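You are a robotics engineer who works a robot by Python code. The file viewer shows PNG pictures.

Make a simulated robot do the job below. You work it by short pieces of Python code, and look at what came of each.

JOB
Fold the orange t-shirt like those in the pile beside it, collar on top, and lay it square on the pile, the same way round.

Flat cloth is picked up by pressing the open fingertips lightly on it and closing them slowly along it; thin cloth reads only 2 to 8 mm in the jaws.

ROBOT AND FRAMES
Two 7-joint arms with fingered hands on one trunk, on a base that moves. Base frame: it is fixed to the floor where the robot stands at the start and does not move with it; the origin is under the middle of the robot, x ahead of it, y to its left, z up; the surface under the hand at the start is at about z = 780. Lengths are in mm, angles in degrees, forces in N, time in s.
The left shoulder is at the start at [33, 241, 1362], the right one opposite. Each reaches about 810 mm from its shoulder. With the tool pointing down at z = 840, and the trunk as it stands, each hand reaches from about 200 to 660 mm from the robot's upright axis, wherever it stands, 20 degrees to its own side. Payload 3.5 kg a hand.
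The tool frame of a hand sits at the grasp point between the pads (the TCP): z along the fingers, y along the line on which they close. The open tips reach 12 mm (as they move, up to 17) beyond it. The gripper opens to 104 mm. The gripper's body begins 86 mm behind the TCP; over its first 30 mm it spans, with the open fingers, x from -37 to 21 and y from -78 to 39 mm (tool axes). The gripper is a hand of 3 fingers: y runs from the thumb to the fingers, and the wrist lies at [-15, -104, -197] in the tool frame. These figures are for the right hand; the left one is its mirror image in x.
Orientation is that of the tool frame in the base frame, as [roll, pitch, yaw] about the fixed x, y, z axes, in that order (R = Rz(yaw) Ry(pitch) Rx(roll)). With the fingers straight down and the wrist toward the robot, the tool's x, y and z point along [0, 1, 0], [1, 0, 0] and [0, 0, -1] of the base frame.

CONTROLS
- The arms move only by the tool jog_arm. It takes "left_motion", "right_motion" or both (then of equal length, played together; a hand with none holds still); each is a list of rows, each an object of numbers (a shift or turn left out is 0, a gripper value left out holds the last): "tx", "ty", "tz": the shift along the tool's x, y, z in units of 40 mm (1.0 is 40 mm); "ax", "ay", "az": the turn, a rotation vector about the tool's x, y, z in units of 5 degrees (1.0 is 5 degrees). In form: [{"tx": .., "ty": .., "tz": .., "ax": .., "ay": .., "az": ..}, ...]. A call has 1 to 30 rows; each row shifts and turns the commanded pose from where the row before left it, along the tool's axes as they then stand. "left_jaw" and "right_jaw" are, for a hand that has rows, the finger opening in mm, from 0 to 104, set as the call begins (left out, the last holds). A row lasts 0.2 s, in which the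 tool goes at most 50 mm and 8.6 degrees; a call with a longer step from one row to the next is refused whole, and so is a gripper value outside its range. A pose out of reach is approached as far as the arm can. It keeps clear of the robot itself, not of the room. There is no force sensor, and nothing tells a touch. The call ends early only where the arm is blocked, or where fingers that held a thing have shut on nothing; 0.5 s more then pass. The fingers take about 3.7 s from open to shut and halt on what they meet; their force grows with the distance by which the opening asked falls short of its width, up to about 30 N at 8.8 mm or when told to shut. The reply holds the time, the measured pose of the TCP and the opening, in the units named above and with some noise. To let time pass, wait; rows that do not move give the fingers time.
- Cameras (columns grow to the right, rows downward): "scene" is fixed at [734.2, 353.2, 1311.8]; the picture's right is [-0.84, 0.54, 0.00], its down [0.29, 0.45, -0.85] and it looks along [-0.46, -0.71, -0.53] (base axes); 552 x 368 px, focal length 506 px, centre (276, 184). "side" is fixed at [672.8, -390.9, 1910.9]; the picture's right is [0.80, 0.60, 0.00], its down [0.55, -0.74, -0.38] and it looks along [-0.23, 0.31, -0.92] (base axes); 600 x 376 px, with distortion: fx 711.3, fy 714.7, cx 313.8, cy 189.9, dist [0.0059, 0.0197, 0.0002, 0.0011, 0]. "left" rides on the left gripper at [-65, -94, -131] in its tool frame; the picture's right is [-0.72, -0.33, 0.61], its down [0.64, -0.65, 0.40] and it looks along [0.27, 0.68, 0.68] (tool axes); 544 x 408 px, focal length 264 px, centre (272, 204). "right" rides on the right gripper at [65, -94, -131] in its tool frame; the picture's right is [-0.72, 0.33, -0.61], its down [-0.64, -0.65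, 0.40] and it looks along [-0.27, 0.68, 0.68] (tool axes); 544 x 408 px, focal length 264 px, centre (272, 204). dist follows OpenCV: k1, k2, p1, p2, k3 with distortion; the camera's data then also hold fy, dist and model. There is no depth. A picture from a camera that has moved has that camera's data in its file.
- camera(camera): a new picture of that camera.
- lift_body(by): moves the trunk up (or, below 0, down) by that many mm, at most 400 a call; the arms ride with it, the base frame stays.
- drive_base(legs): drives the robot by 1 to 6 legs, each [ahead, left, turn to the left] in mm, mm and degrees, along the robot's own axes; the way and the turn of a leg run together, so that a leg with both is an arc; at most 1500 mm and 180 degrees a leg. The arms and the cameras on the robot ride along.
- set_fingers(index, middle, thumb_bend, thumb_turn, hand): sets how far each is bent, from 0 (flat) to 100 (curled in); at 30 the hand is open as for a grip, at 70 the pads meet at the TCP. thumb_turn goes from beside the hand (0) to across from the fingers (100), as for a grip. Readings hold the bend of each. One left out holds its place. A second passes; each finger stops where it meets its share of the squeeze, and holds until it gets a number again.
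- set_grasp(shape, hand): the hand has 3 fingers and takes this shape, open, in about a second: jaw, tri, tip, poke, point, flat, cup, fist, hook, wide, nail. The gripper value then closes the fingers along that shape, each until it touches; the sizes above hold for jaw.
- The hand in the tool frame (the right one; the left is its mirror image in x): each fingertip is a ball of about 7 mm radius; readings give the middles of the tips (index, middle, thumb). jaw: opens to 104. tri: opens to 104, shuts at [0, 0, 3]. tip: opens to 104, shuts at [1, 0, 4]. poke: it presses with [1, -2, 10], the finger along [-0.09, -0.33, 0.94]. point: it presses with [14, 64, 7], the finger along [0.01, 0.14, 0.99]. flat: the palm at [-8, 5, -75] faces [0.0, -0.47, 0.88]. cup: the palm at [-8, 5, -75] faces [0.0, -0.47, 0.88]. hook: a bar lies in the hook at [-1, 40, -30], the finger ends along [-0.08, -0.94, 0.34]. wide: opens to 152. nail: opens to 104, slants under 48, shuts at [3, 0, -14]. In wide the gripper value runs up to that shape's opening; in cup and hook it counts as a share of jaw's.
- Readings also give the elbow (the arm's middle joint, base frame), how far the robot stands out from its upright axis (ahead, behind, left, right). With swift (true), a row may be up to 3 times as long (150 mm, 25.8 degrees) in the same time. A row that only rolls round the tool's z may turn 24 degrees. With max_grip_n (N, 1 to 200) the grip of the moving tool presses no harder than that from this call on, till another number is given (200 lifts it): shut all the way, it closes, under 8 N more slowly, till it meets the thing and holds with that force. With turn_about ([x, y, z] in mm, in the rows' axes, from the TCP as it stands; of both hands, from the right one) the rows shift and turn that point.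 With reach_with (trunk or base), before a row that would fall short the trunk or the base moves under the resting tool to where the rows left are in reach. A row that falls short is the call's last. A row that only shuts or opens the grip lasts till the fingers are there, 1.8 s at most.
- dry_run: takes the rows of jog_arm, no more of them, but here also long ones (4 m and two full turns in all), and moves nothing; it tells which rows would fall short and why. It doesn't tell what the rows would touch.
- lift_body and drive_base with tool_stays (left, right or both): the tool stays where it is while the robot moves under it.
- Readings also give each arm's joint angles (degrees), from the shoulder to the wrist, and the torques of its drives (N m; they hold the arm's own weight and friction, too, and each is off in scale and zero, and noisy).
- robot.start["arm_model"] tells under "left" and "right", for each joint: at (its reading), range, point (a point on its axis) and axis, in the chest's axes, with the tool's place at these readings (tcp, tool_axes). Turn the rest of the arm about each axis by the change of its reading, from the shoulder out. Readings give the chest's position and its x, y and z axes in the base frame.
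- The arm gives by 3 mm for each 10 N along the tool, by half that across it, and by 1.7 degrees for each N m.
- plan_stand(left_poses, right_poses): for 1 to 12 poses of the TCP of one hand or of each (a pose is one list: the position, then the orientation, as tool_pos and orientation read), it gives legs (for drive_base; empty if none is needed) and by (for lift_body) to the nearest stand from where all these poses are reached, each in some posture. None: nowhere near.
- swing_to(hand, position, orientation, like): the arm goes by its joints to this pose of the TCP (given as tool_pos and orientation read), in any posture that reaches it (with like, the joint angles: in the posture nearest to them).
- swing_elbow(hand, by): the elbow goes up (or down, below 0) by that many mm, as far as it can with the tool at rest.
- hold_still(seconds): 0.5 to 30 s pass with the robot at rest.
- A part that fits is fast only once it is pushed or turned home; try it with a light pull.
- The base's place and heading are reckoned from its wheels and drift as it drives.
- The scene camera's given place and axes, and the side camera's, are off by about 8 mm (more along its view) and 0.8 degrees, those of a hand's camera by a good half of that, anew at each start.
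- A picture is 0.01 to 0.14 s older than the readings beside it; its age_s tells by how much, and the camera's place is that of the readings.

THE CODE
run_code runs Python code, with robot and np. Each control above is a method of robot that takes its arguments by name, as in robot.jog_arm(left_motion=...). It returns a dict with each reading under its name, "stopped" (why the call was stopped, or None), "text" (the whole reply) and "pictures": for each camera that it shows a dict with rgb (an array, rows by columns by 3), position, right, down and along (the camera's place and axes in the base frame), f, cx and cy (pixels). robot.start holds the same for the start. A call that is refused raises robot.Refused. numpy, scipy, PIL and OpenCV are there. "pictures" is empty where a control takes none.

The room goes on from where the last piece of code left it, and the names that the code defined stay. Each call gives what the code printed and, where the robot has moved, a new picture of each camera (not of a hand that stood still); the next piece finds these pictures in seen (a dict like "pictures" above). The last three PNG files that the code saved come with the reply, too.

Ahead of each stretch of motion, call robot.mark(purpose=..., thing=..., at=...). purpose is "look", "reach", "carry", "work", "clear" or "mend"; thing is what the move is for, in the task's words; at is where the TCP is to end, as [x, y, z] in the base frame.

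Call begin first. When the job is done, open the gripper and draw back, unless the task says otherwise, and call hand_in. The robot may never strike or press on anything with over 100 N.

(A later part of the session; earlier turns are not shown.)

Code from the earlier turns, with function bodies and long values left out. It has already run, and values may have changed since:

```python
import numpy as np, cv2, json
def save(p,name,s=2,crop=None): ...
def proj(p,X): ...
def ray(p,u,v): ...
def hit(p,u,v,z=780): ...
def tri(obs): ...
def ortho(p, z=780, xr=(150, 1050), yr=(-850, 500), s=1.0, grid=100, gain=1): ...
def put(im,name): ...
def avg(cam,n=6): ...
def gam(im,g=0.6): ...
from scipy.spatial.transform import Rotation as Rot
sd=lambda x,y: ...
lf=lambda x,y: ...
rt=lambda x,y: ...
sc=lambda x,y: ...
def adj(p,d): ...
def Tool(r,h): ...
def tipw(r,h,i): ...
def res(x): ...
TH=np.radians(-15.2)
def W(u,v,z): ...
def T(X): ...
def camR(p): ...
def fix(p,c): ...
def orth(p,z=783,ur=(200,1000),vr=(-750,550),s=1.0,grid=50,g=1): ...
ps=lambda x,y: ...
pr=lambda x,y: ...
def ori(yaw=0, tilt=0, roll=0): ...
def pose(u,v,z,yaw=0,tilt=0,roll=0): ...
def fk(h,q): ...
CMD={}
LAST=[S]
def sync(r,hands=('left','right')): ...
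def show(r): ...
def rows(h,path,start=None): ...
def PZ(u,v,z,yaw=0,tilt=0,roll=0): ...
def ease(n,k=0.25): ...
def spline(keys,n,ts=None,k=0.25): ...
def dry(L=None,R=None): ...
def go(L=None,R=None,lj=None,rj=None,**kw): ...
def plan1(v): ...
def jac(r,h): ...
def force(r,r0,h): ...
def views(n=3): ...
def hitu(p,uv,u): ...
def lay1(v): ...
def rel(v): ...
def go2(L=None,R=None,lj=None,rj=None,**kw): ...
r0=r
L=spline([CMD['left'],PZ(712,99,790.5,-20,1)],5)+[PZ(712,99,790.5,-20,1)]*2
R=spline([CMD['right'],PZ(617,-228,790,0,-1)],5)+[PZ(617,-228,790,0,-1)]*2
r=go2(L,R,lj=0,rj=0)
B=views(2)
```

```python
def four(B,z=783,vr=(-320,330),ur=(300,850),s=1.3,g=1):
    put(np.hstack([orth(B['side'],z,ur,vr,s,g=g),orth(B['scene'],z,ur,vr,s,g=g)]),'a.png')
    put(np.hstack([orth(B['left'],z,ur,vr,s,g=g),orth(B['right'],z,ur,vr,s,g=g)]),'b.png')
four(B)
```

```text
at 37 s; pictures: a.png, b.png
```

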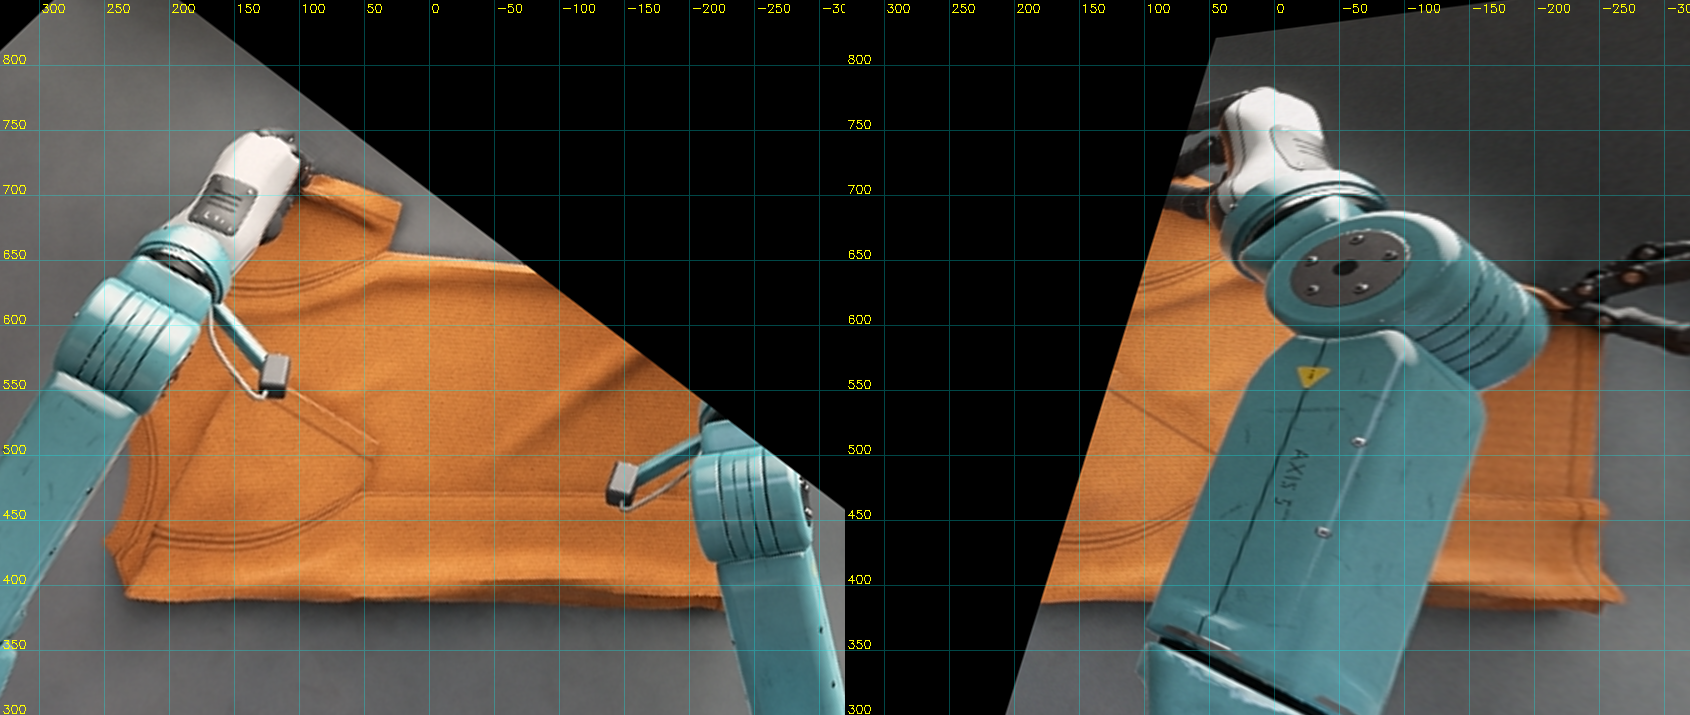

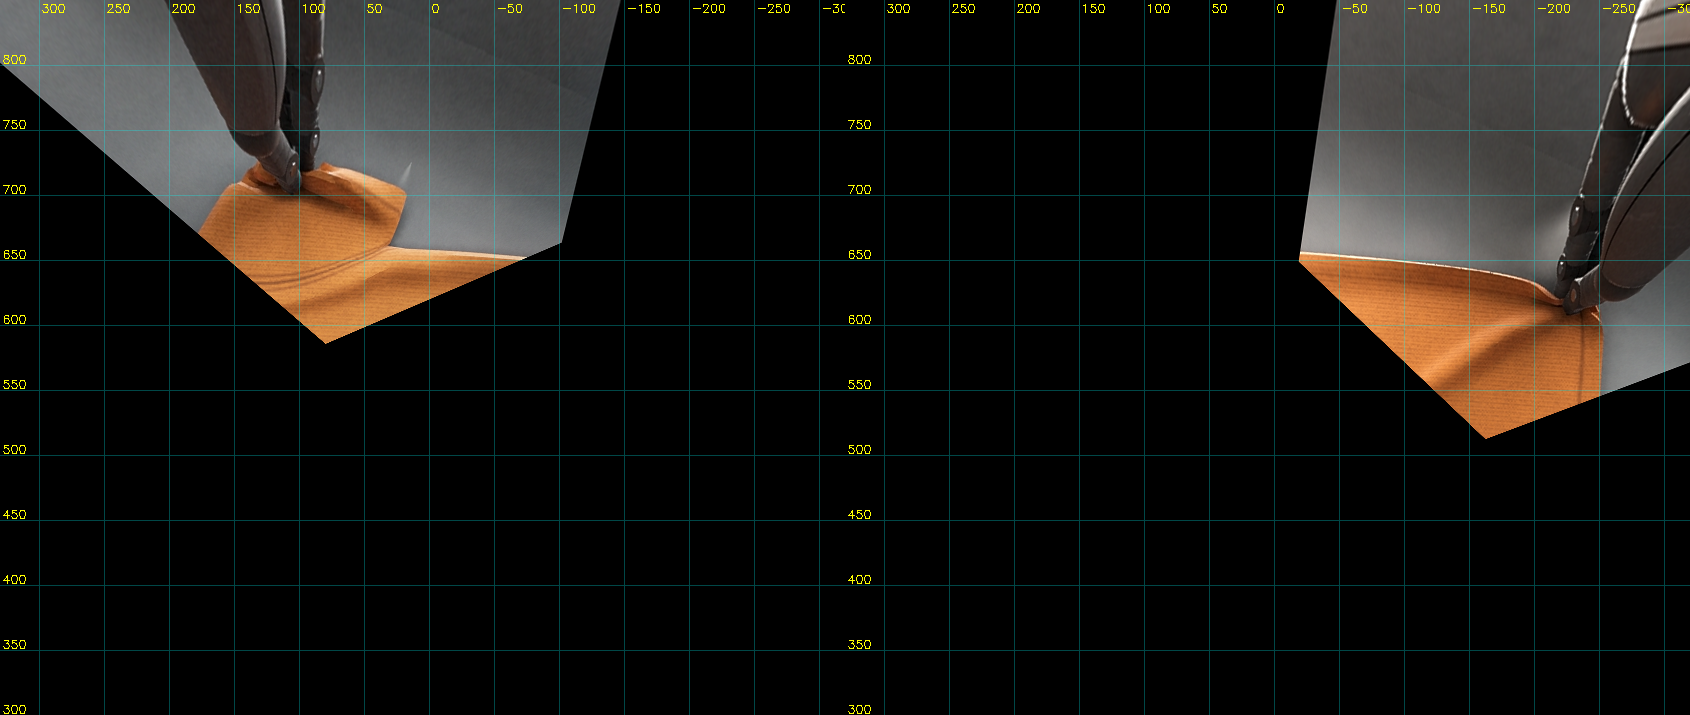

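```python
robot.mark(purpose='work',thing='orange t-shirt',at=list(W(462,99,814)))
L=[];R=[]
for s in ease(18,.2):
    th=np.pi*s;w=s*s*(3-2*s)
    L.append(PZ(587+125*np.cos(th),99,790.5+23.5*s+92*np.sin(th),-20+30*w,1+25*w))
    R.append(PZ(581+36*np.cos(th),-228,790+14*s+27*np.sin(th),0,-1+27*w))
r=go2(L,R)
if r:
    B=views(2);four(B,786)
    save(gam(B['right']['rgb'],.8),'c.png',2.5)
```

```text
t 40.9 stopped None base [63.7, -15.5, -15.1] chest [ 105.    2. 1223.] [ 0.11  -0.03   0.994] [-317.0, 437.0]
  left [462.   98.8 813.7] err (array([-0. , -0. ,  0.3]), array([-0. , -0.2, -0.3])) open 0.0 tips [[-6.0, 4.7, 4.5], [10.5, 0.6, 4.1], [-0.2, -9.2, 4.1]] 
     elbow [193. 349. 945.] q [18.6, 25.6, -70.8, 116.4, -42.7, -86.7, 81.9] tq [4.62, -0.45, 2.33, 5.15, -0.78, 0.09, -0.01]
  right [ 545.3 -228.5  804.9] err (array([-0.2, -0.1, -0. ]), array([ 0.3, -0.5,  0.9])) open 0.0 tips [[5.4, 1.3, 2.3], [-10.7, 2.4, 4.4], [-2.2, -5.8, 2.6]] 
     elbow [  90. -297.  925.] q [-5.8, 11.8, -8.1, 112.1, -8.4, -36.7, 20.2] tq [2.26, 1.11, 0.62, 7.08, -0.11, 1.0, 0.08]
at 42 s; pictures: scene, right, left, side, a.png, b.png, c.png
```

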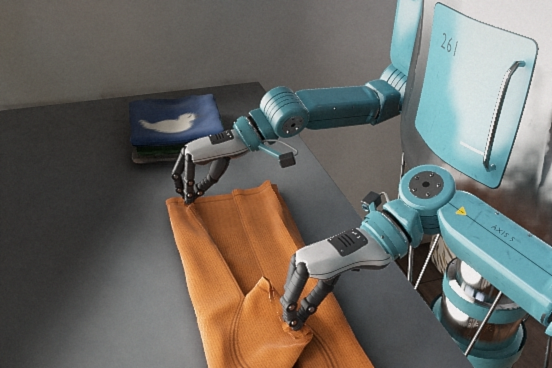

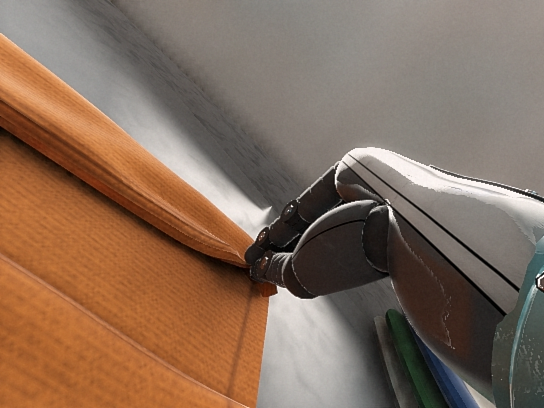

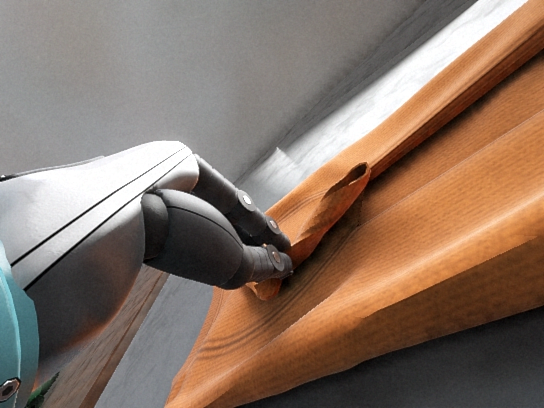

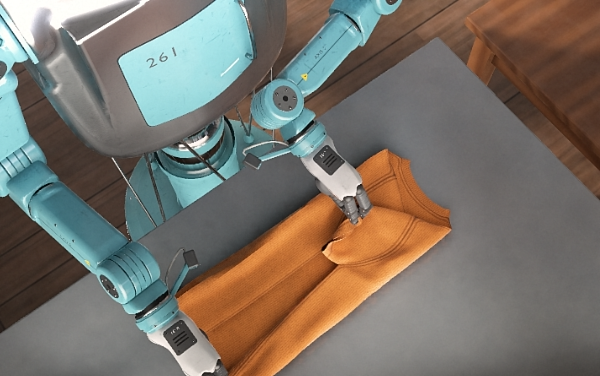

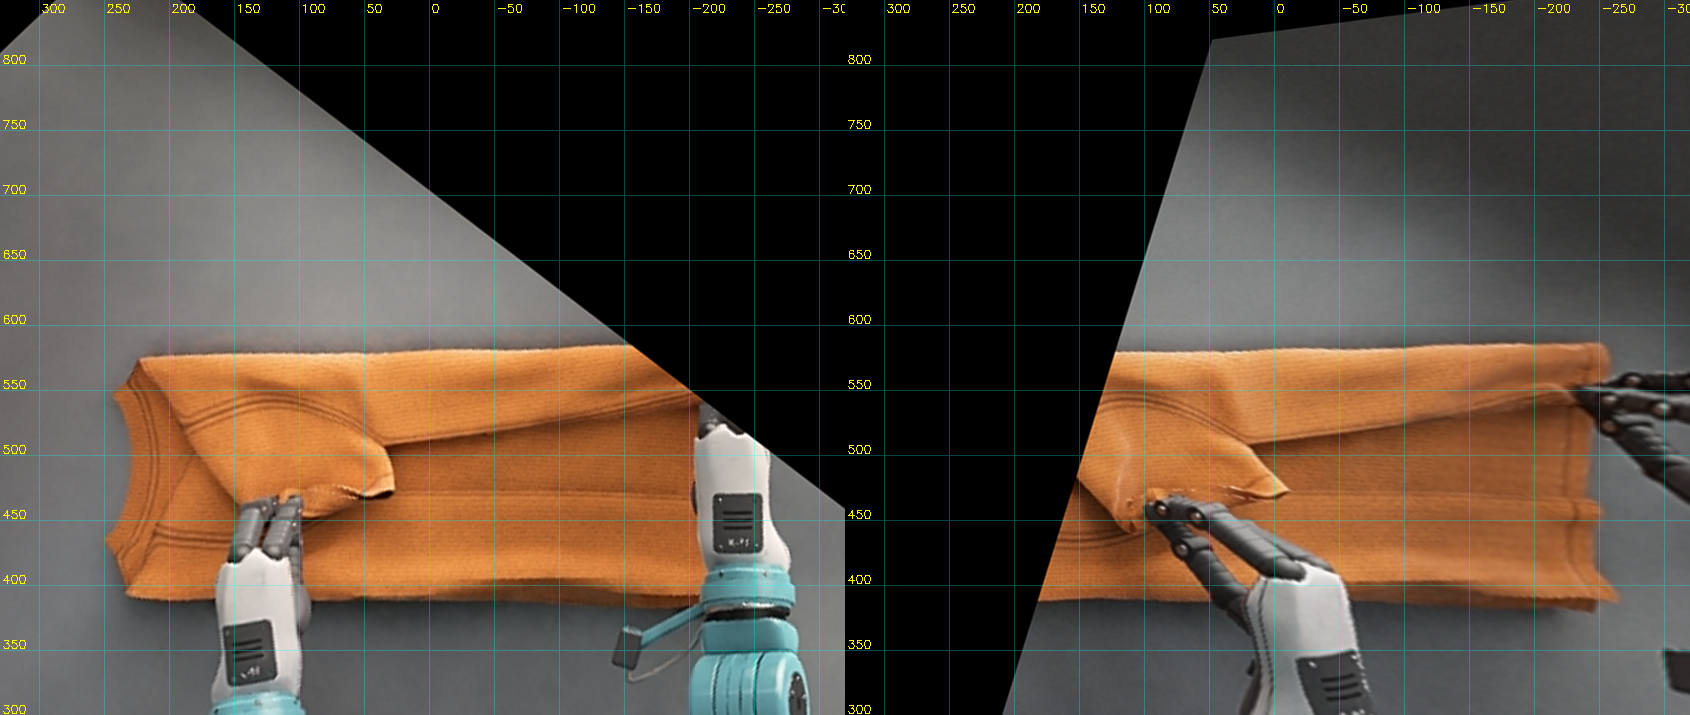

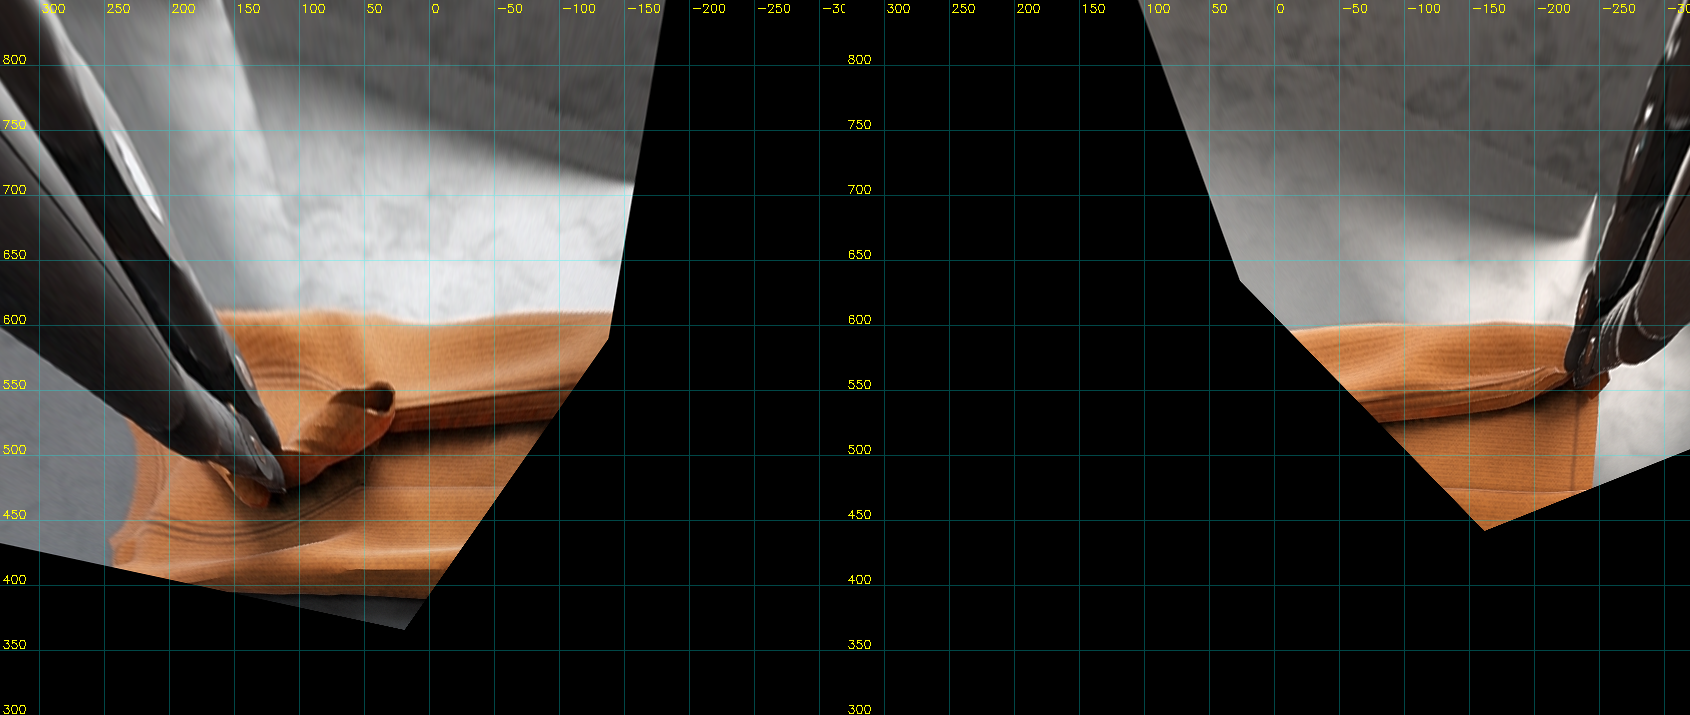

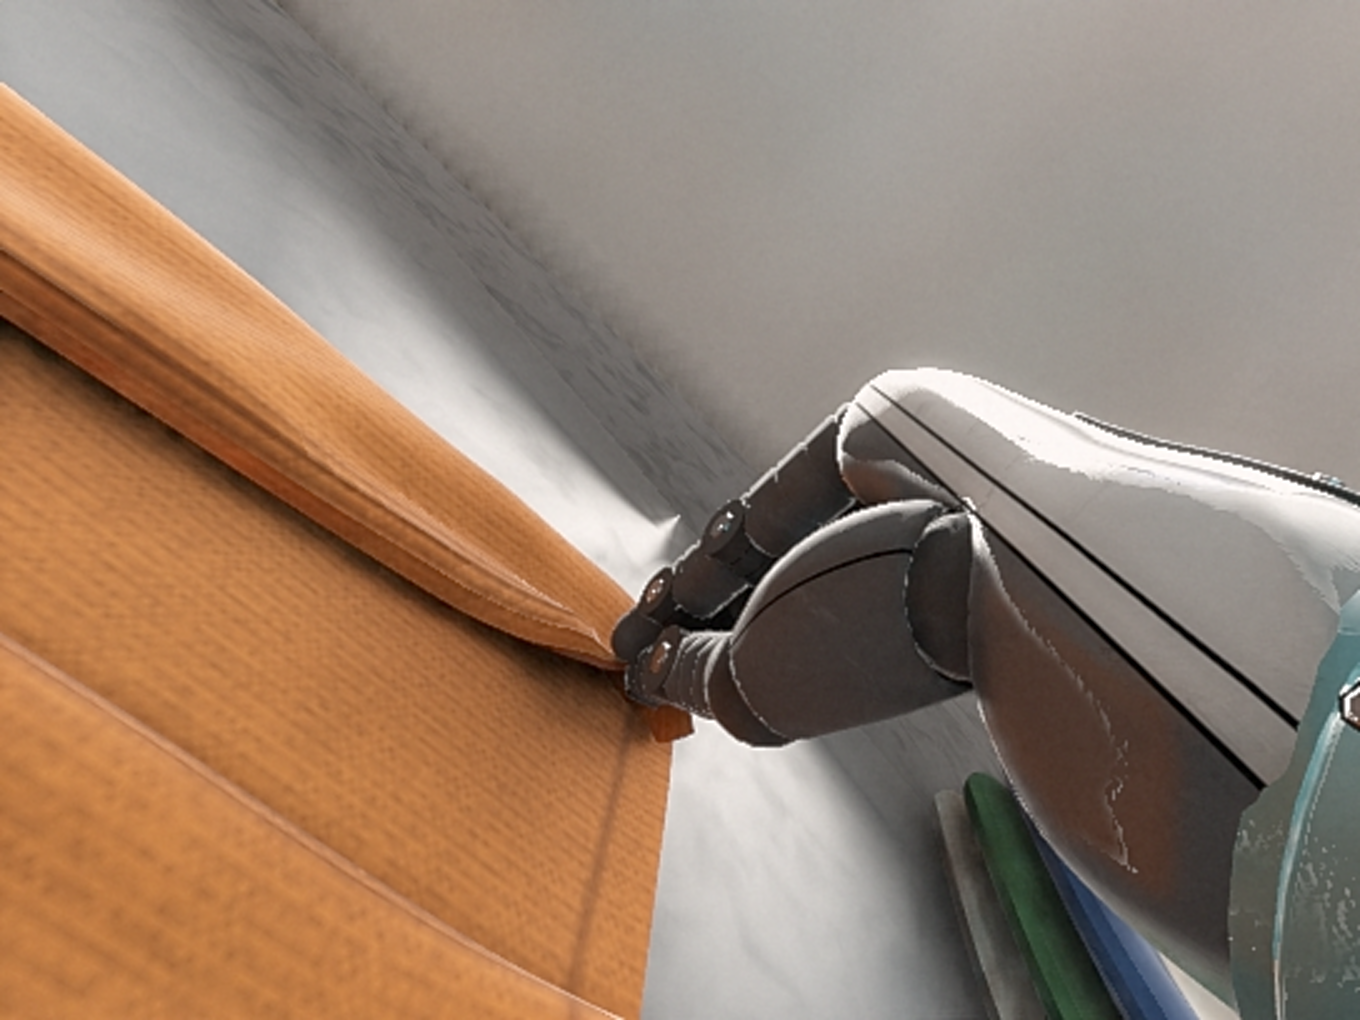

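```python
R=spline([CMD['right'],PZ(532,-228,805,0,26),PZ(519,-228,803.5,0,26)],5)
L=spline([CMD['left'],PZ(460,99,812,10,26)],5)
r=go2(L,R)
robot.mark(purpose='clear',thing='orange t-shirt',at=list(W(452,99,814)))
L=spline([CMD['left'],PZ(452,99,814,10,14)],6)
R=spline([CMD['right'],PZ(512,-228,806,0,14)],6)
r=go2(L,R,lj=30,rj=30)
B=views(2);four(B,786)
save(gam(B['left']['rgb'],.8),'c.png',2.5)
```

```text
t 43.5 stopped None base [63.7, -15.5, -15.1] chest [ 105.    2. 1223.] [ 0.11  -0.03   0.994] [-317.0, 437.0]
  left [460.   99.4 811.7] err (array([ 0.1, -0. ,  0.3]), array([ 0. ,  0.4, -0.3])) open 0.0 tips [[-6.0, 4.7, 4.5], [10.5, 0.6, 4.1], [-0.2, -9.2, 4.1]] 
     elbow [192. 350. 945.] q [18.3, 25.7, -71.0, 116.3, -43.0, -86.5, 82.2] tq [4.94, -0.1, 2.56, 4.51, -0.84, 0.2, 0.1]
  right [ 519.7 -228.4  804.5] err (array([-0.2, -0.1, -0. ]), array([ 0.7, -0.4,  1. ])) open 0.0 tips [[5.8, -0.3, 2.7], [-12.8, 2.7, 3.9], [-2.8, -4.1, 1.1]] 
     elbow [  64. -296.  930.] q [-10.9, 11.6, -7.4, 116.1, -9.5, -35.6, 20.4] tq [1.57, 0.64, 0.71, 7.07, -0.16, 1.01, 0.09]
t 45.2 stopped None base [63.7, -15.5, -15.1] chest [ 105.    2. 1223.] [ 0.11  -0.03   0.993] [-317.0, 437.0]
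  left [452.3  98.9 814.1] err (array([-0.2,  0.1,  0.1]), array([ 0.3, -0.1,  0.1])) open 29.2 tips [[-5.9, 21.5, 3.5], [11.1, 21.6, 3.8], [0.7, -23.6, 3.5]] 
     elbow [200. 346. 946.] q [19.5, 24.9, -65.1, 120.9, -27.6, -90.7, 74.4] tq [4.98, -0.68, 2.32, 4.43, -0.79, 0.31, 0.04]
  right [ 512.7 -228.3  806.7] err (array([-0.2, -0.1, -0. ]), array([ 0.7, -0.3,  0.7])) open 31.0 tips [[5.8, 22.7, 4.4], [-9.9, 21.4, 4.1], [0.2, -24.2, 3.1]] 
     elbow [  95. -313.  928.] q [-4.8, 15.2, -9.5, 119.3, -2.1, -55.6, 19.0] tq [2.23, 1.56, 0.76, 6.75, -0.09, 0.9, 0.05]
at 45 s; pictures: scene, right, left, side, a.png, b.png, c.png
```

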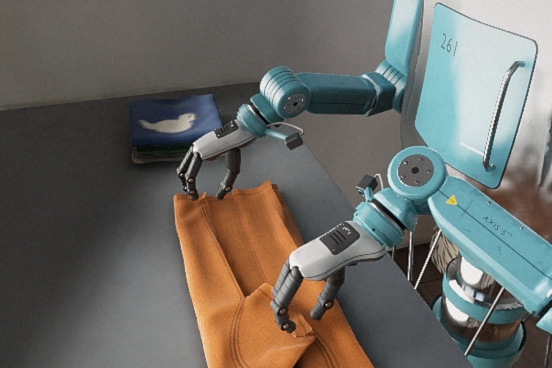

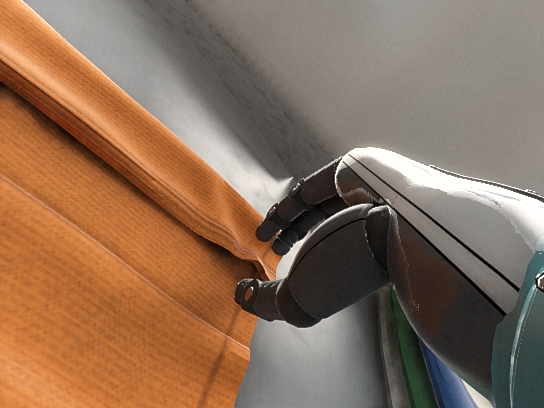

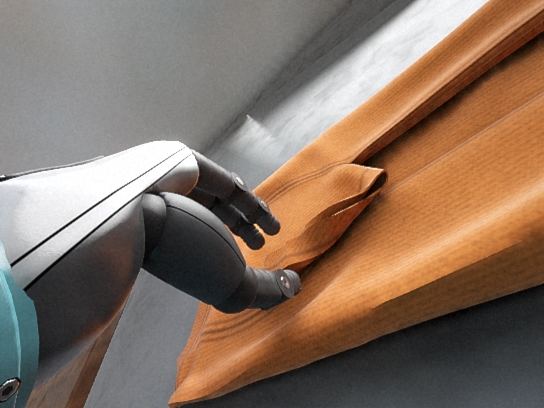

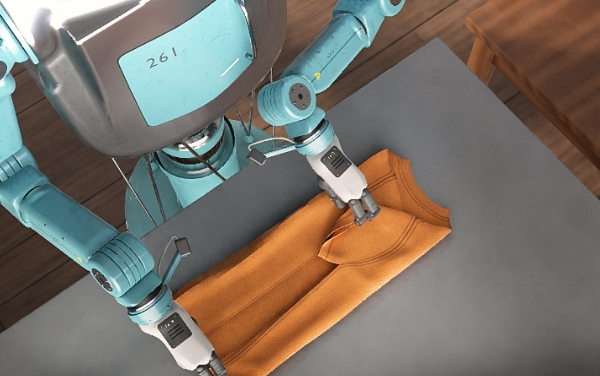

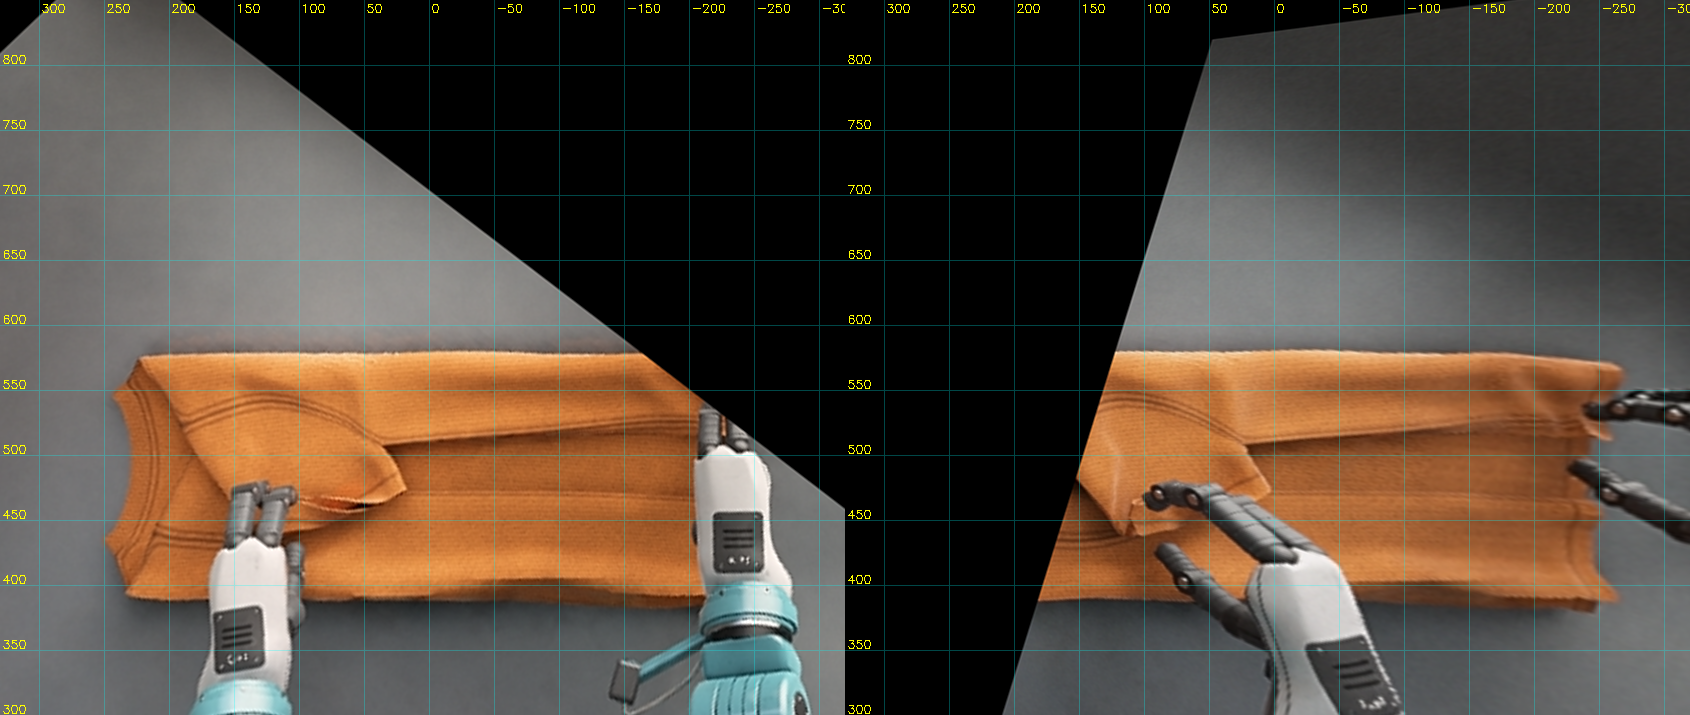

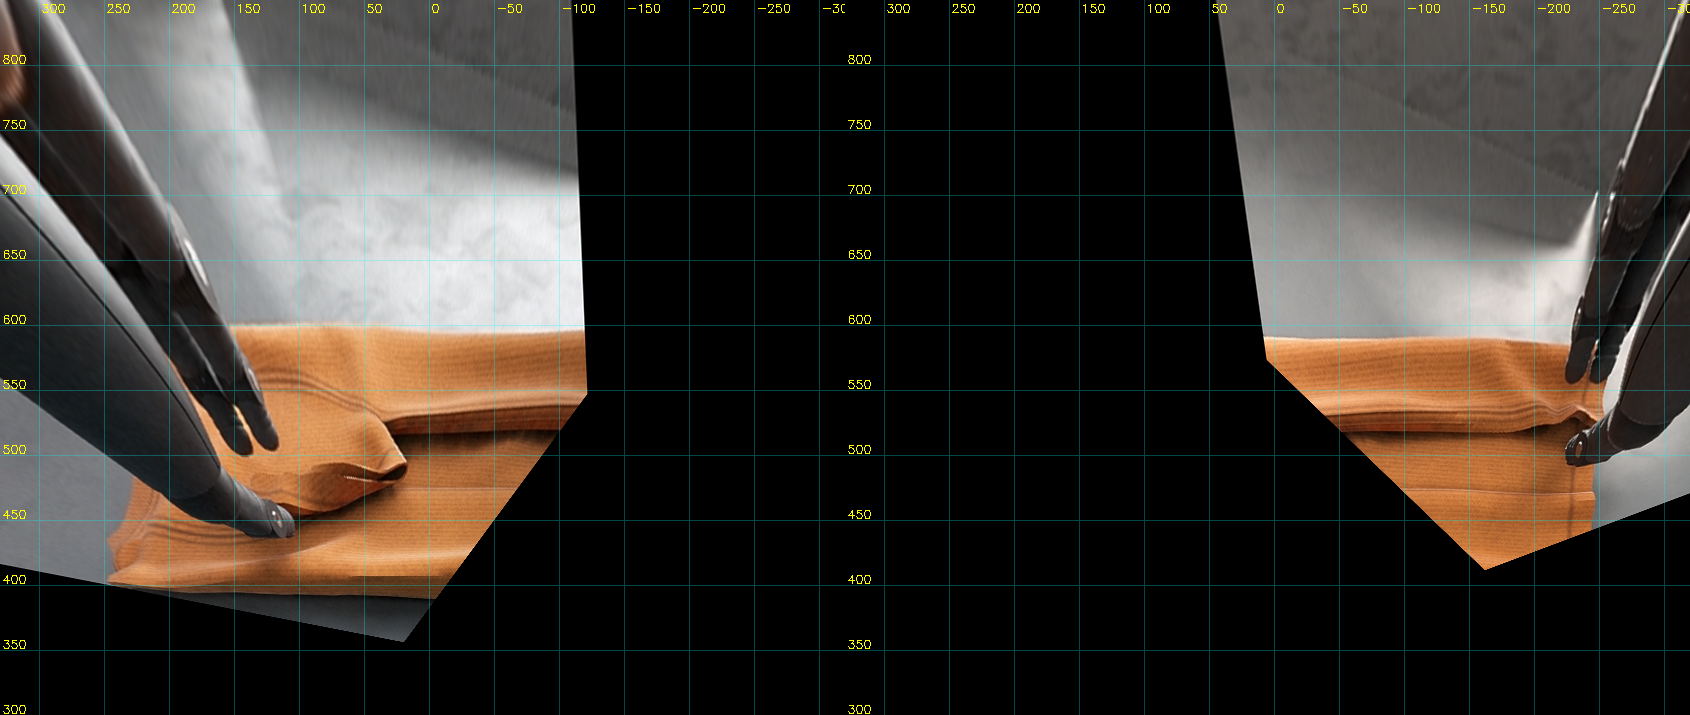

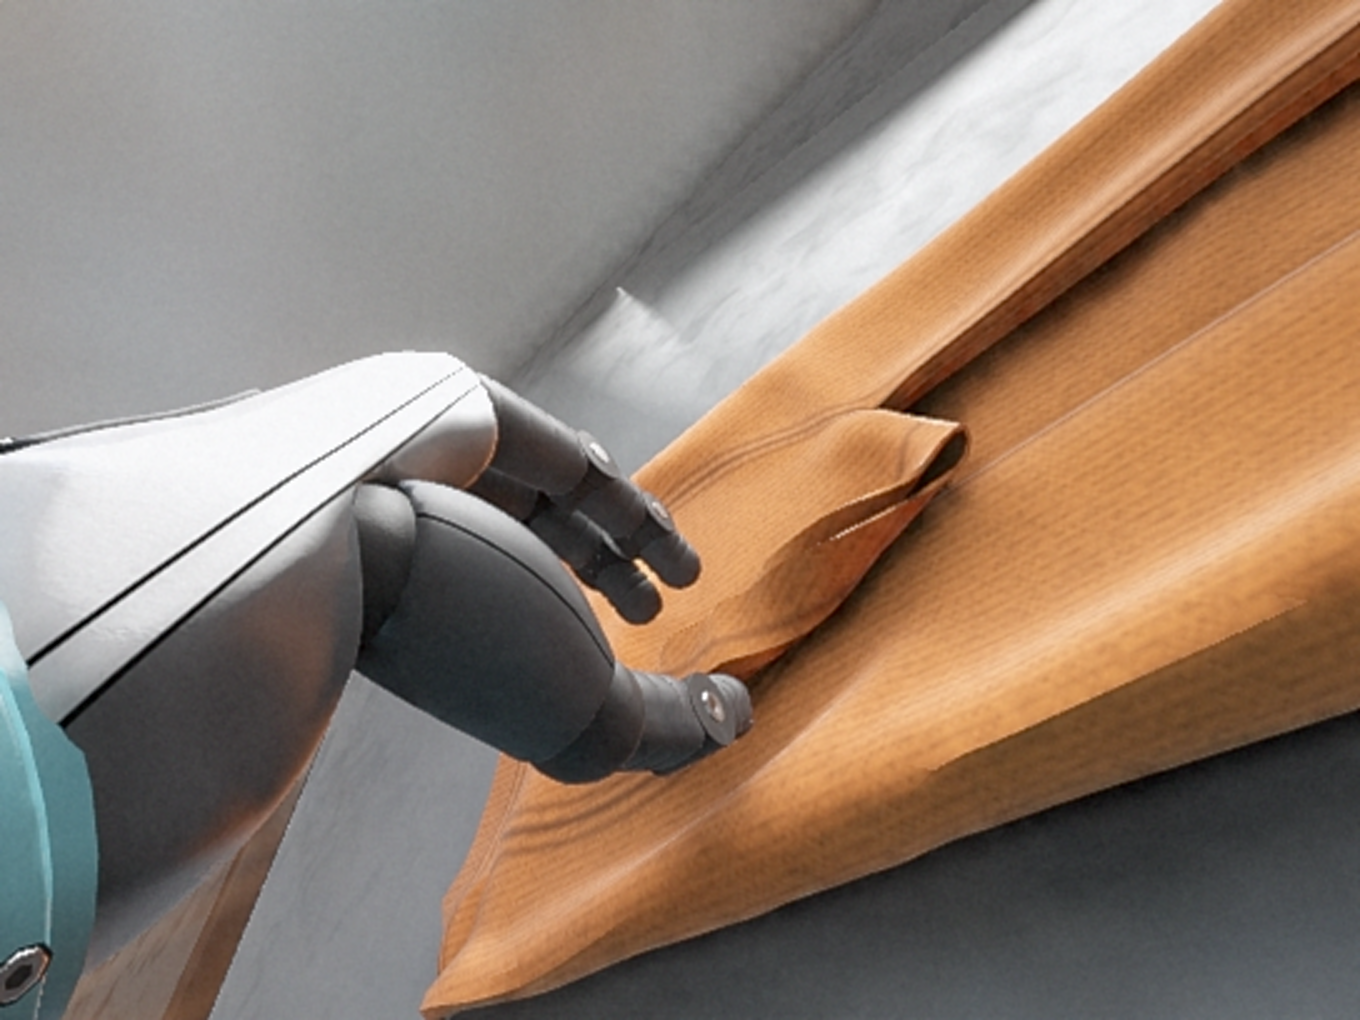

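```python
def chestT(bu,bv,hd,z):
    # chest pose for base at table coords, heading rel. to u, chest height z
    off=np.interp(z,[1173,1222.5,1362.6],[54.5,39.5,13]);pit=np.interp(z,[1173,1222.5,1362.6],[8.92,6.55,2.09])
    Rz=Rot.from_euler('z',hd+np.degrees(TH),degrees=True).as_matrix()
    return W(bu,bv,z)+Rz@np.array([off,0,0]),Rz@Rot.from_euler('y',pit,degrees=True).as_matrix()
def emu(path,stand):
    r=LAST[0];pc=np.array(r['chest position']);Rc=np.array(r['chest axes']).T;Rc=Rot.from_matrix(Rc).as_matrix()
    pf,Rf=chestT(*stand);M=Rc@Rf.T
    return [(pc+M@(p-pf),M@Q) for p,Q in path]
def short(t): return '\n'.join(l for l in t.split('\n') if 'fingertips' not in l)[:700]
def test(L,R,stands):
    if isinstance(stands,tuple): stands=[stands]*len(L)
    L2=[emu([p],s)[0] for p,s in zip(L,stands)];R2=[emu([p],s)[0] for p,s in zip(R,stands)]
    return short(robot.dry_run(left_motion=rows('left',L2),right_motion=rows('right',R2))['text'])
def arc3(u,sgn,t0,t1,n=6):
    out=[]
    for s in np.linspace(0,1,n+1):
        th=np.pi*s;t=t0+(t1-t0)*s
        out.append(PZ(u,-10-222*np.cos(th),795+20*s+190*np.sin(th),90*sgn,t))
    return out
for name,ul,ur in(('left near',420,545),('left far',545,420)):
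  for st in[(65,2,0,1222),(65,2,0,1173),(65,60,0,1173),(65,-60,0,1173),(65,30,15,1173),(65,-30,-15,1173)]:
    L=[PZ(ul,0,870,-45,5),PZ(ul,-232,830,-90,-6)]+arc3(ul,-1,-6,22)
    R=[PZ(ur,-235,870,45,5),PZ(ur,-232,830,90,8)]+arc3(ur,1,8,-10)
    print(name,st,test(L,R,st),'\n')
```

```text
left near (65, 2, 0, 1222) right hand would fall short: row 9 (row 9: joint 2 at its end (1 is at the shoulder); short by 65.0 mm and 3.0 degrees; the last pose is in reach with the trunk moved by -200.0 mm; with reach_with the robot looks for a place from which the rows are in reach) 

left near (65, 2, 0, 1173) right hand would fall short: row 9 (row 9: joint 2 at its end (1 is at the shoulder); short by 29.0 mm and 1.0 degrees; the last pose is in reach with the trunk moved by -150.0 mm; with reach_with the robot looks for a place from which the rows are in reach) 

left near (65, 60, 0, 1173) left hand would fall short: row 2, 3, 4 (row 2: joint 2 at its end (1 is at the shoulder); short by 23.0 mm and 5.0 degrees; another posture of the arm reaches the last pose; with reach_with the robot looks for a place from which the rows are in reach) 

left near (65, -60, 0, 1173) right hand would fall short: row 8, 9 (row 8: joint 2 at its end (1 is at the shoulder); short by 27.0 mm and 1.0 degrees; no clear posture reaches the last pose from here; it does with the base 71.0 mm ahead and 71.0 to the left; with reach_with the robot looks for a place from which the rows are in reach) 

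left near (65, 30, 15, 1173) left hand would fall short: row 2, 3, 4, 5 (row 2: joint 2 at its end (1 is at the shoulder); short by 69.0 mm and 14.0 degrees; another posture of the arm reaches the last pose; with reach_with the robot looks for a place from which the rows are in reach) 

left near (65, -30, -15, 1173) left hand would fall short: row 1, 2 (row 1: joint 4 at its end (1 is at the shoulder); short by 43.0 mm and 13.0 degrees; another posture of the arm reaches the last pose; with reach_with the robot looks for a place from which the rows are in reach)
right hand would fall short: row 7, 8, 9 (row 7: joint 2 at its end (1 is at the shoulder); short by 13.0 mm and 0.0 degrees; no clear posture reaches the last pose from here; it does with the base 0.0 mm ahead and 200.0 to the left; with reach_with the robot looks for a place from which the rows are in reach) 

left far (65, 2, 0, 1222) left hand would fall short: row 2, 3, 4 (row 2: joint 2 at its end (1 is at the shoulder); short by 36.0 mm and 7.0 degrees; another posture of the arm reaches the last pose; with reach_with the robot looks for a place from which the rows are in reach) 

left far (65, 2, 0, 1173) left hand would fall short: row 2, 3, 4 (row 2: joint 2 at its end (1 is at the shoulder); short by 18.0 mm and 3.0 degrees; another posture of the arm reaches the last pose; with reach_with the robot looks for a place from which the rows are in reach) 

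left far (65, 60, 0, 1173) left hand would fall short: row 2, 3, 4 (row 2: joint 2 at its end (1 is at the shoulder); short by 59.0 mm and 12.0 degrees; another posture of the arm reaches the last pose; with reach_with the robot looks for a place from which the rows are in reach) 

left far (65, -60, 0, 1173) right hand would fall short: row 9 (row 9: joint 2 at its end (1 is at the shoulder); short by 48.0 mm and 1.0 degrees; no clear posture reaches the last pose from here; it does with the base 71.0 mm ahead and 71.0 to the left; it does with the tool turned by [14.0, -4.0, 1.0] degrees about the base axes; with reach_with the robot looks for a place from which the rows are in reach) 

left far (65, 30, 15, 1173) left hand would fall short: row 2, 3, 4, 5 (row 2: joint 2 at its end (1 is at the shoulder); short by 115.0 mm and 22.0 degrees; another posture of the arm reaches the last pose; with reach_with the robot looks for a place from which the rows are in reach)
right hand would fall short: row 8, 9 (row 8: joint 1, 2 at its end (1 is at the shoulder); short by 99.0 mm and 3.0 degrees; another posture of the arm reaches the last pose; with reach_with the robot looks for a place from which the rows are in reach) 

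left far (65, -30, -15, 1173) right hand would fall short: row 8, 9 (row 8: joint 2 at its end (1 is at the shoulder); short by 45.0 mm and 1.0 degrees; no clear posture reaches the last pose from here; it does with the base 0.0 mm ahead and 100.0 to the left; with reach_with the robot looks for a place from which the rows are in reach)
at 45 s; pictures: scene, side
```

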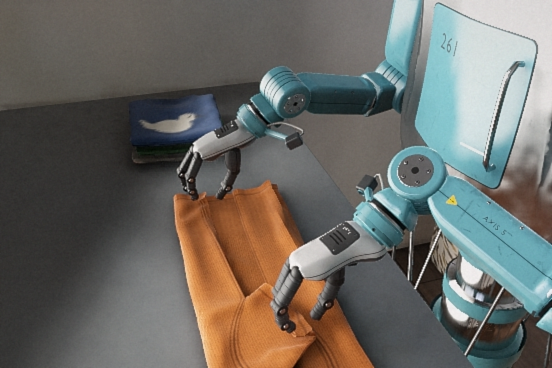

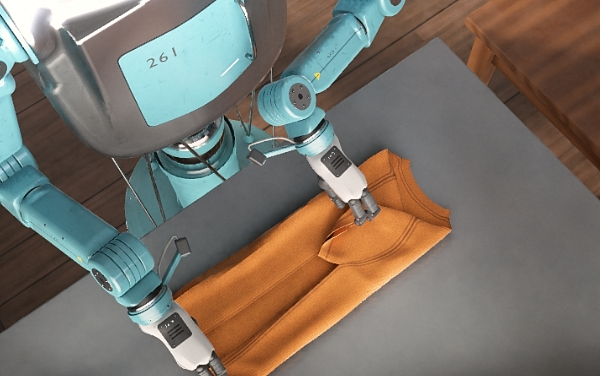

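```python
ul,ur=420,545
L=[PZ(ul,0,870,-45,5),PZ(ul,-232,830,-90,-6),PZ(ul,-232,795,-90,-6),PZ(ul,-190,900,-90,0),PZ(ul,-75,985,-90,8),PZ(ul,55,985,-90,8),PZ(ul,170,915,-90,18),PZ(ul,215,815,-90,25)]
R=[PZ(ur,-235,870,45,5),PZ(ur,-232,830,90,8),PZ(ur,-232,795,90,8),PZ(ur,-190,900,90,3),PZ(ur,-75,985,90,-3),PZ(ur,55,985,90,-3),PZ(ur,170,915,90,-12),PZ(ur,215,815,90,-20)]
for dv in(130,170):
  for z in(1222,1190):
    st=[(65,2,0,z)]*5+[(65,2+dv,0,z)]*3
    print(dv,z,test(L,R,st),'\n')
```

```text
130 1222 every row is in reach 

130 1190 every row is in reach 

170 1222 every row is in reach 

170 1190 every row is in reach
at 45 s; pictures: scene, side
```

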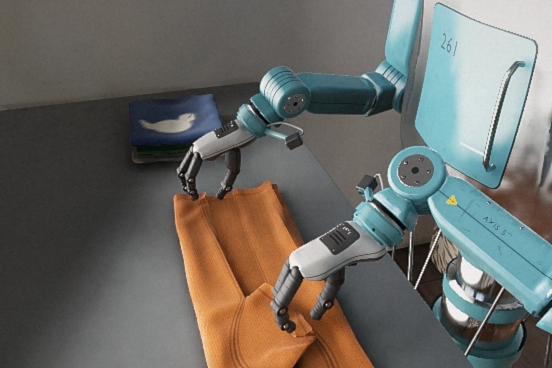

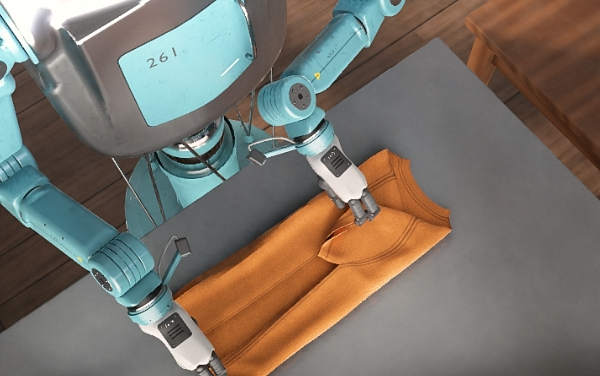

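```python
robot.mark(purpose='reach',thing='orange t-shirt',at=list(W(422,-228,795)))
L=spline([CMD['left'],PZ(452,92,845,4,12),PZ(440,-10,872,-30,6),PZ(425,-160,862,-72,-2),PZ(422,-226,826,-90,-6)],20,ts=np.array([0,.1,.4,.8,1]),k=.2)
R=spline([CMD['right'],PZ(514,-229,835,8,12),PZ(538,-234,850,45,9),PZ(545,-236,842,82,8),PZ(545,-236,826,90,8)],20,ts=np.array([0,.13,.45,.8,1]),k=.2)
r=go2(L,R,lj=34,rj=34)
def marks(B,r,z=783,crop=(300,1150,400,1250)):
    ims=[]
    for h in('left','right'):
        im=cv2.resize(gam(B[h]['rgb'],.7),None,fx=3,fy=3,interpolation=cv2.INTER_CUBIC)
        for i in range(3):
            X=tipw(r,h,i);X[2]=z;q=proj(B[h],X)*3;cv2.circle(im,(int(q[0]),int(q[1])),6,(0,255,0),2)
        ims.append(im[crop[0]:crop[1],crop[2]:crop[3]])
    put(np.hstack(ims),'c.png')
if r:
    B=views(2);four(B,786,vr=(-350,280),ur=(320,680));marks(B,r)
```

```text
t 49.7 stopped None base [63.7, -15.5, -15.1] chest [ 105.    2. 1223.] [ 0.11  -0.03   0.993] [-317.0, 437.0]
  left [ 421.8 -226.2  825.7] err (array([-0.2,  0.1, -0.2]), array([-0.2, -0.2, -0.3])) open 32.5 tips [[-6.1, 24.2, 3.6], [11.1, 23.6, 4.6], [-0.7, -25.2, 2.9]] 
     elbow [ 359.  124. 1068.] q [63.1, -17.6, -86.7, 60.9, 62.4, -55.5, -13.5] tq [11.12, -5.73, 4.72, 3.23, 0.0, 0.45, 0.06]
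  right [ 545.  -236.   826.4] err (array([-0.1, -0.3, -0.1]), array([0. , 0. , 0.4])) open 34.0 tips [[5.9, 24.3, 3.2], [-10.6, 24.3, 4.2], [0.5, -25.0, 2.9]] 
     elbow [ 283. -407. 1024.] q [39.5, 36.6, -30.1, 73.1, 89.3, -81.7, -81.0] tq [7.32, 3.4, 3.0, 3.99, 0.61, -0.04, 0.04]
at 50 s; pictures: scene, right, left, side, a.png, b.png, c.png
```

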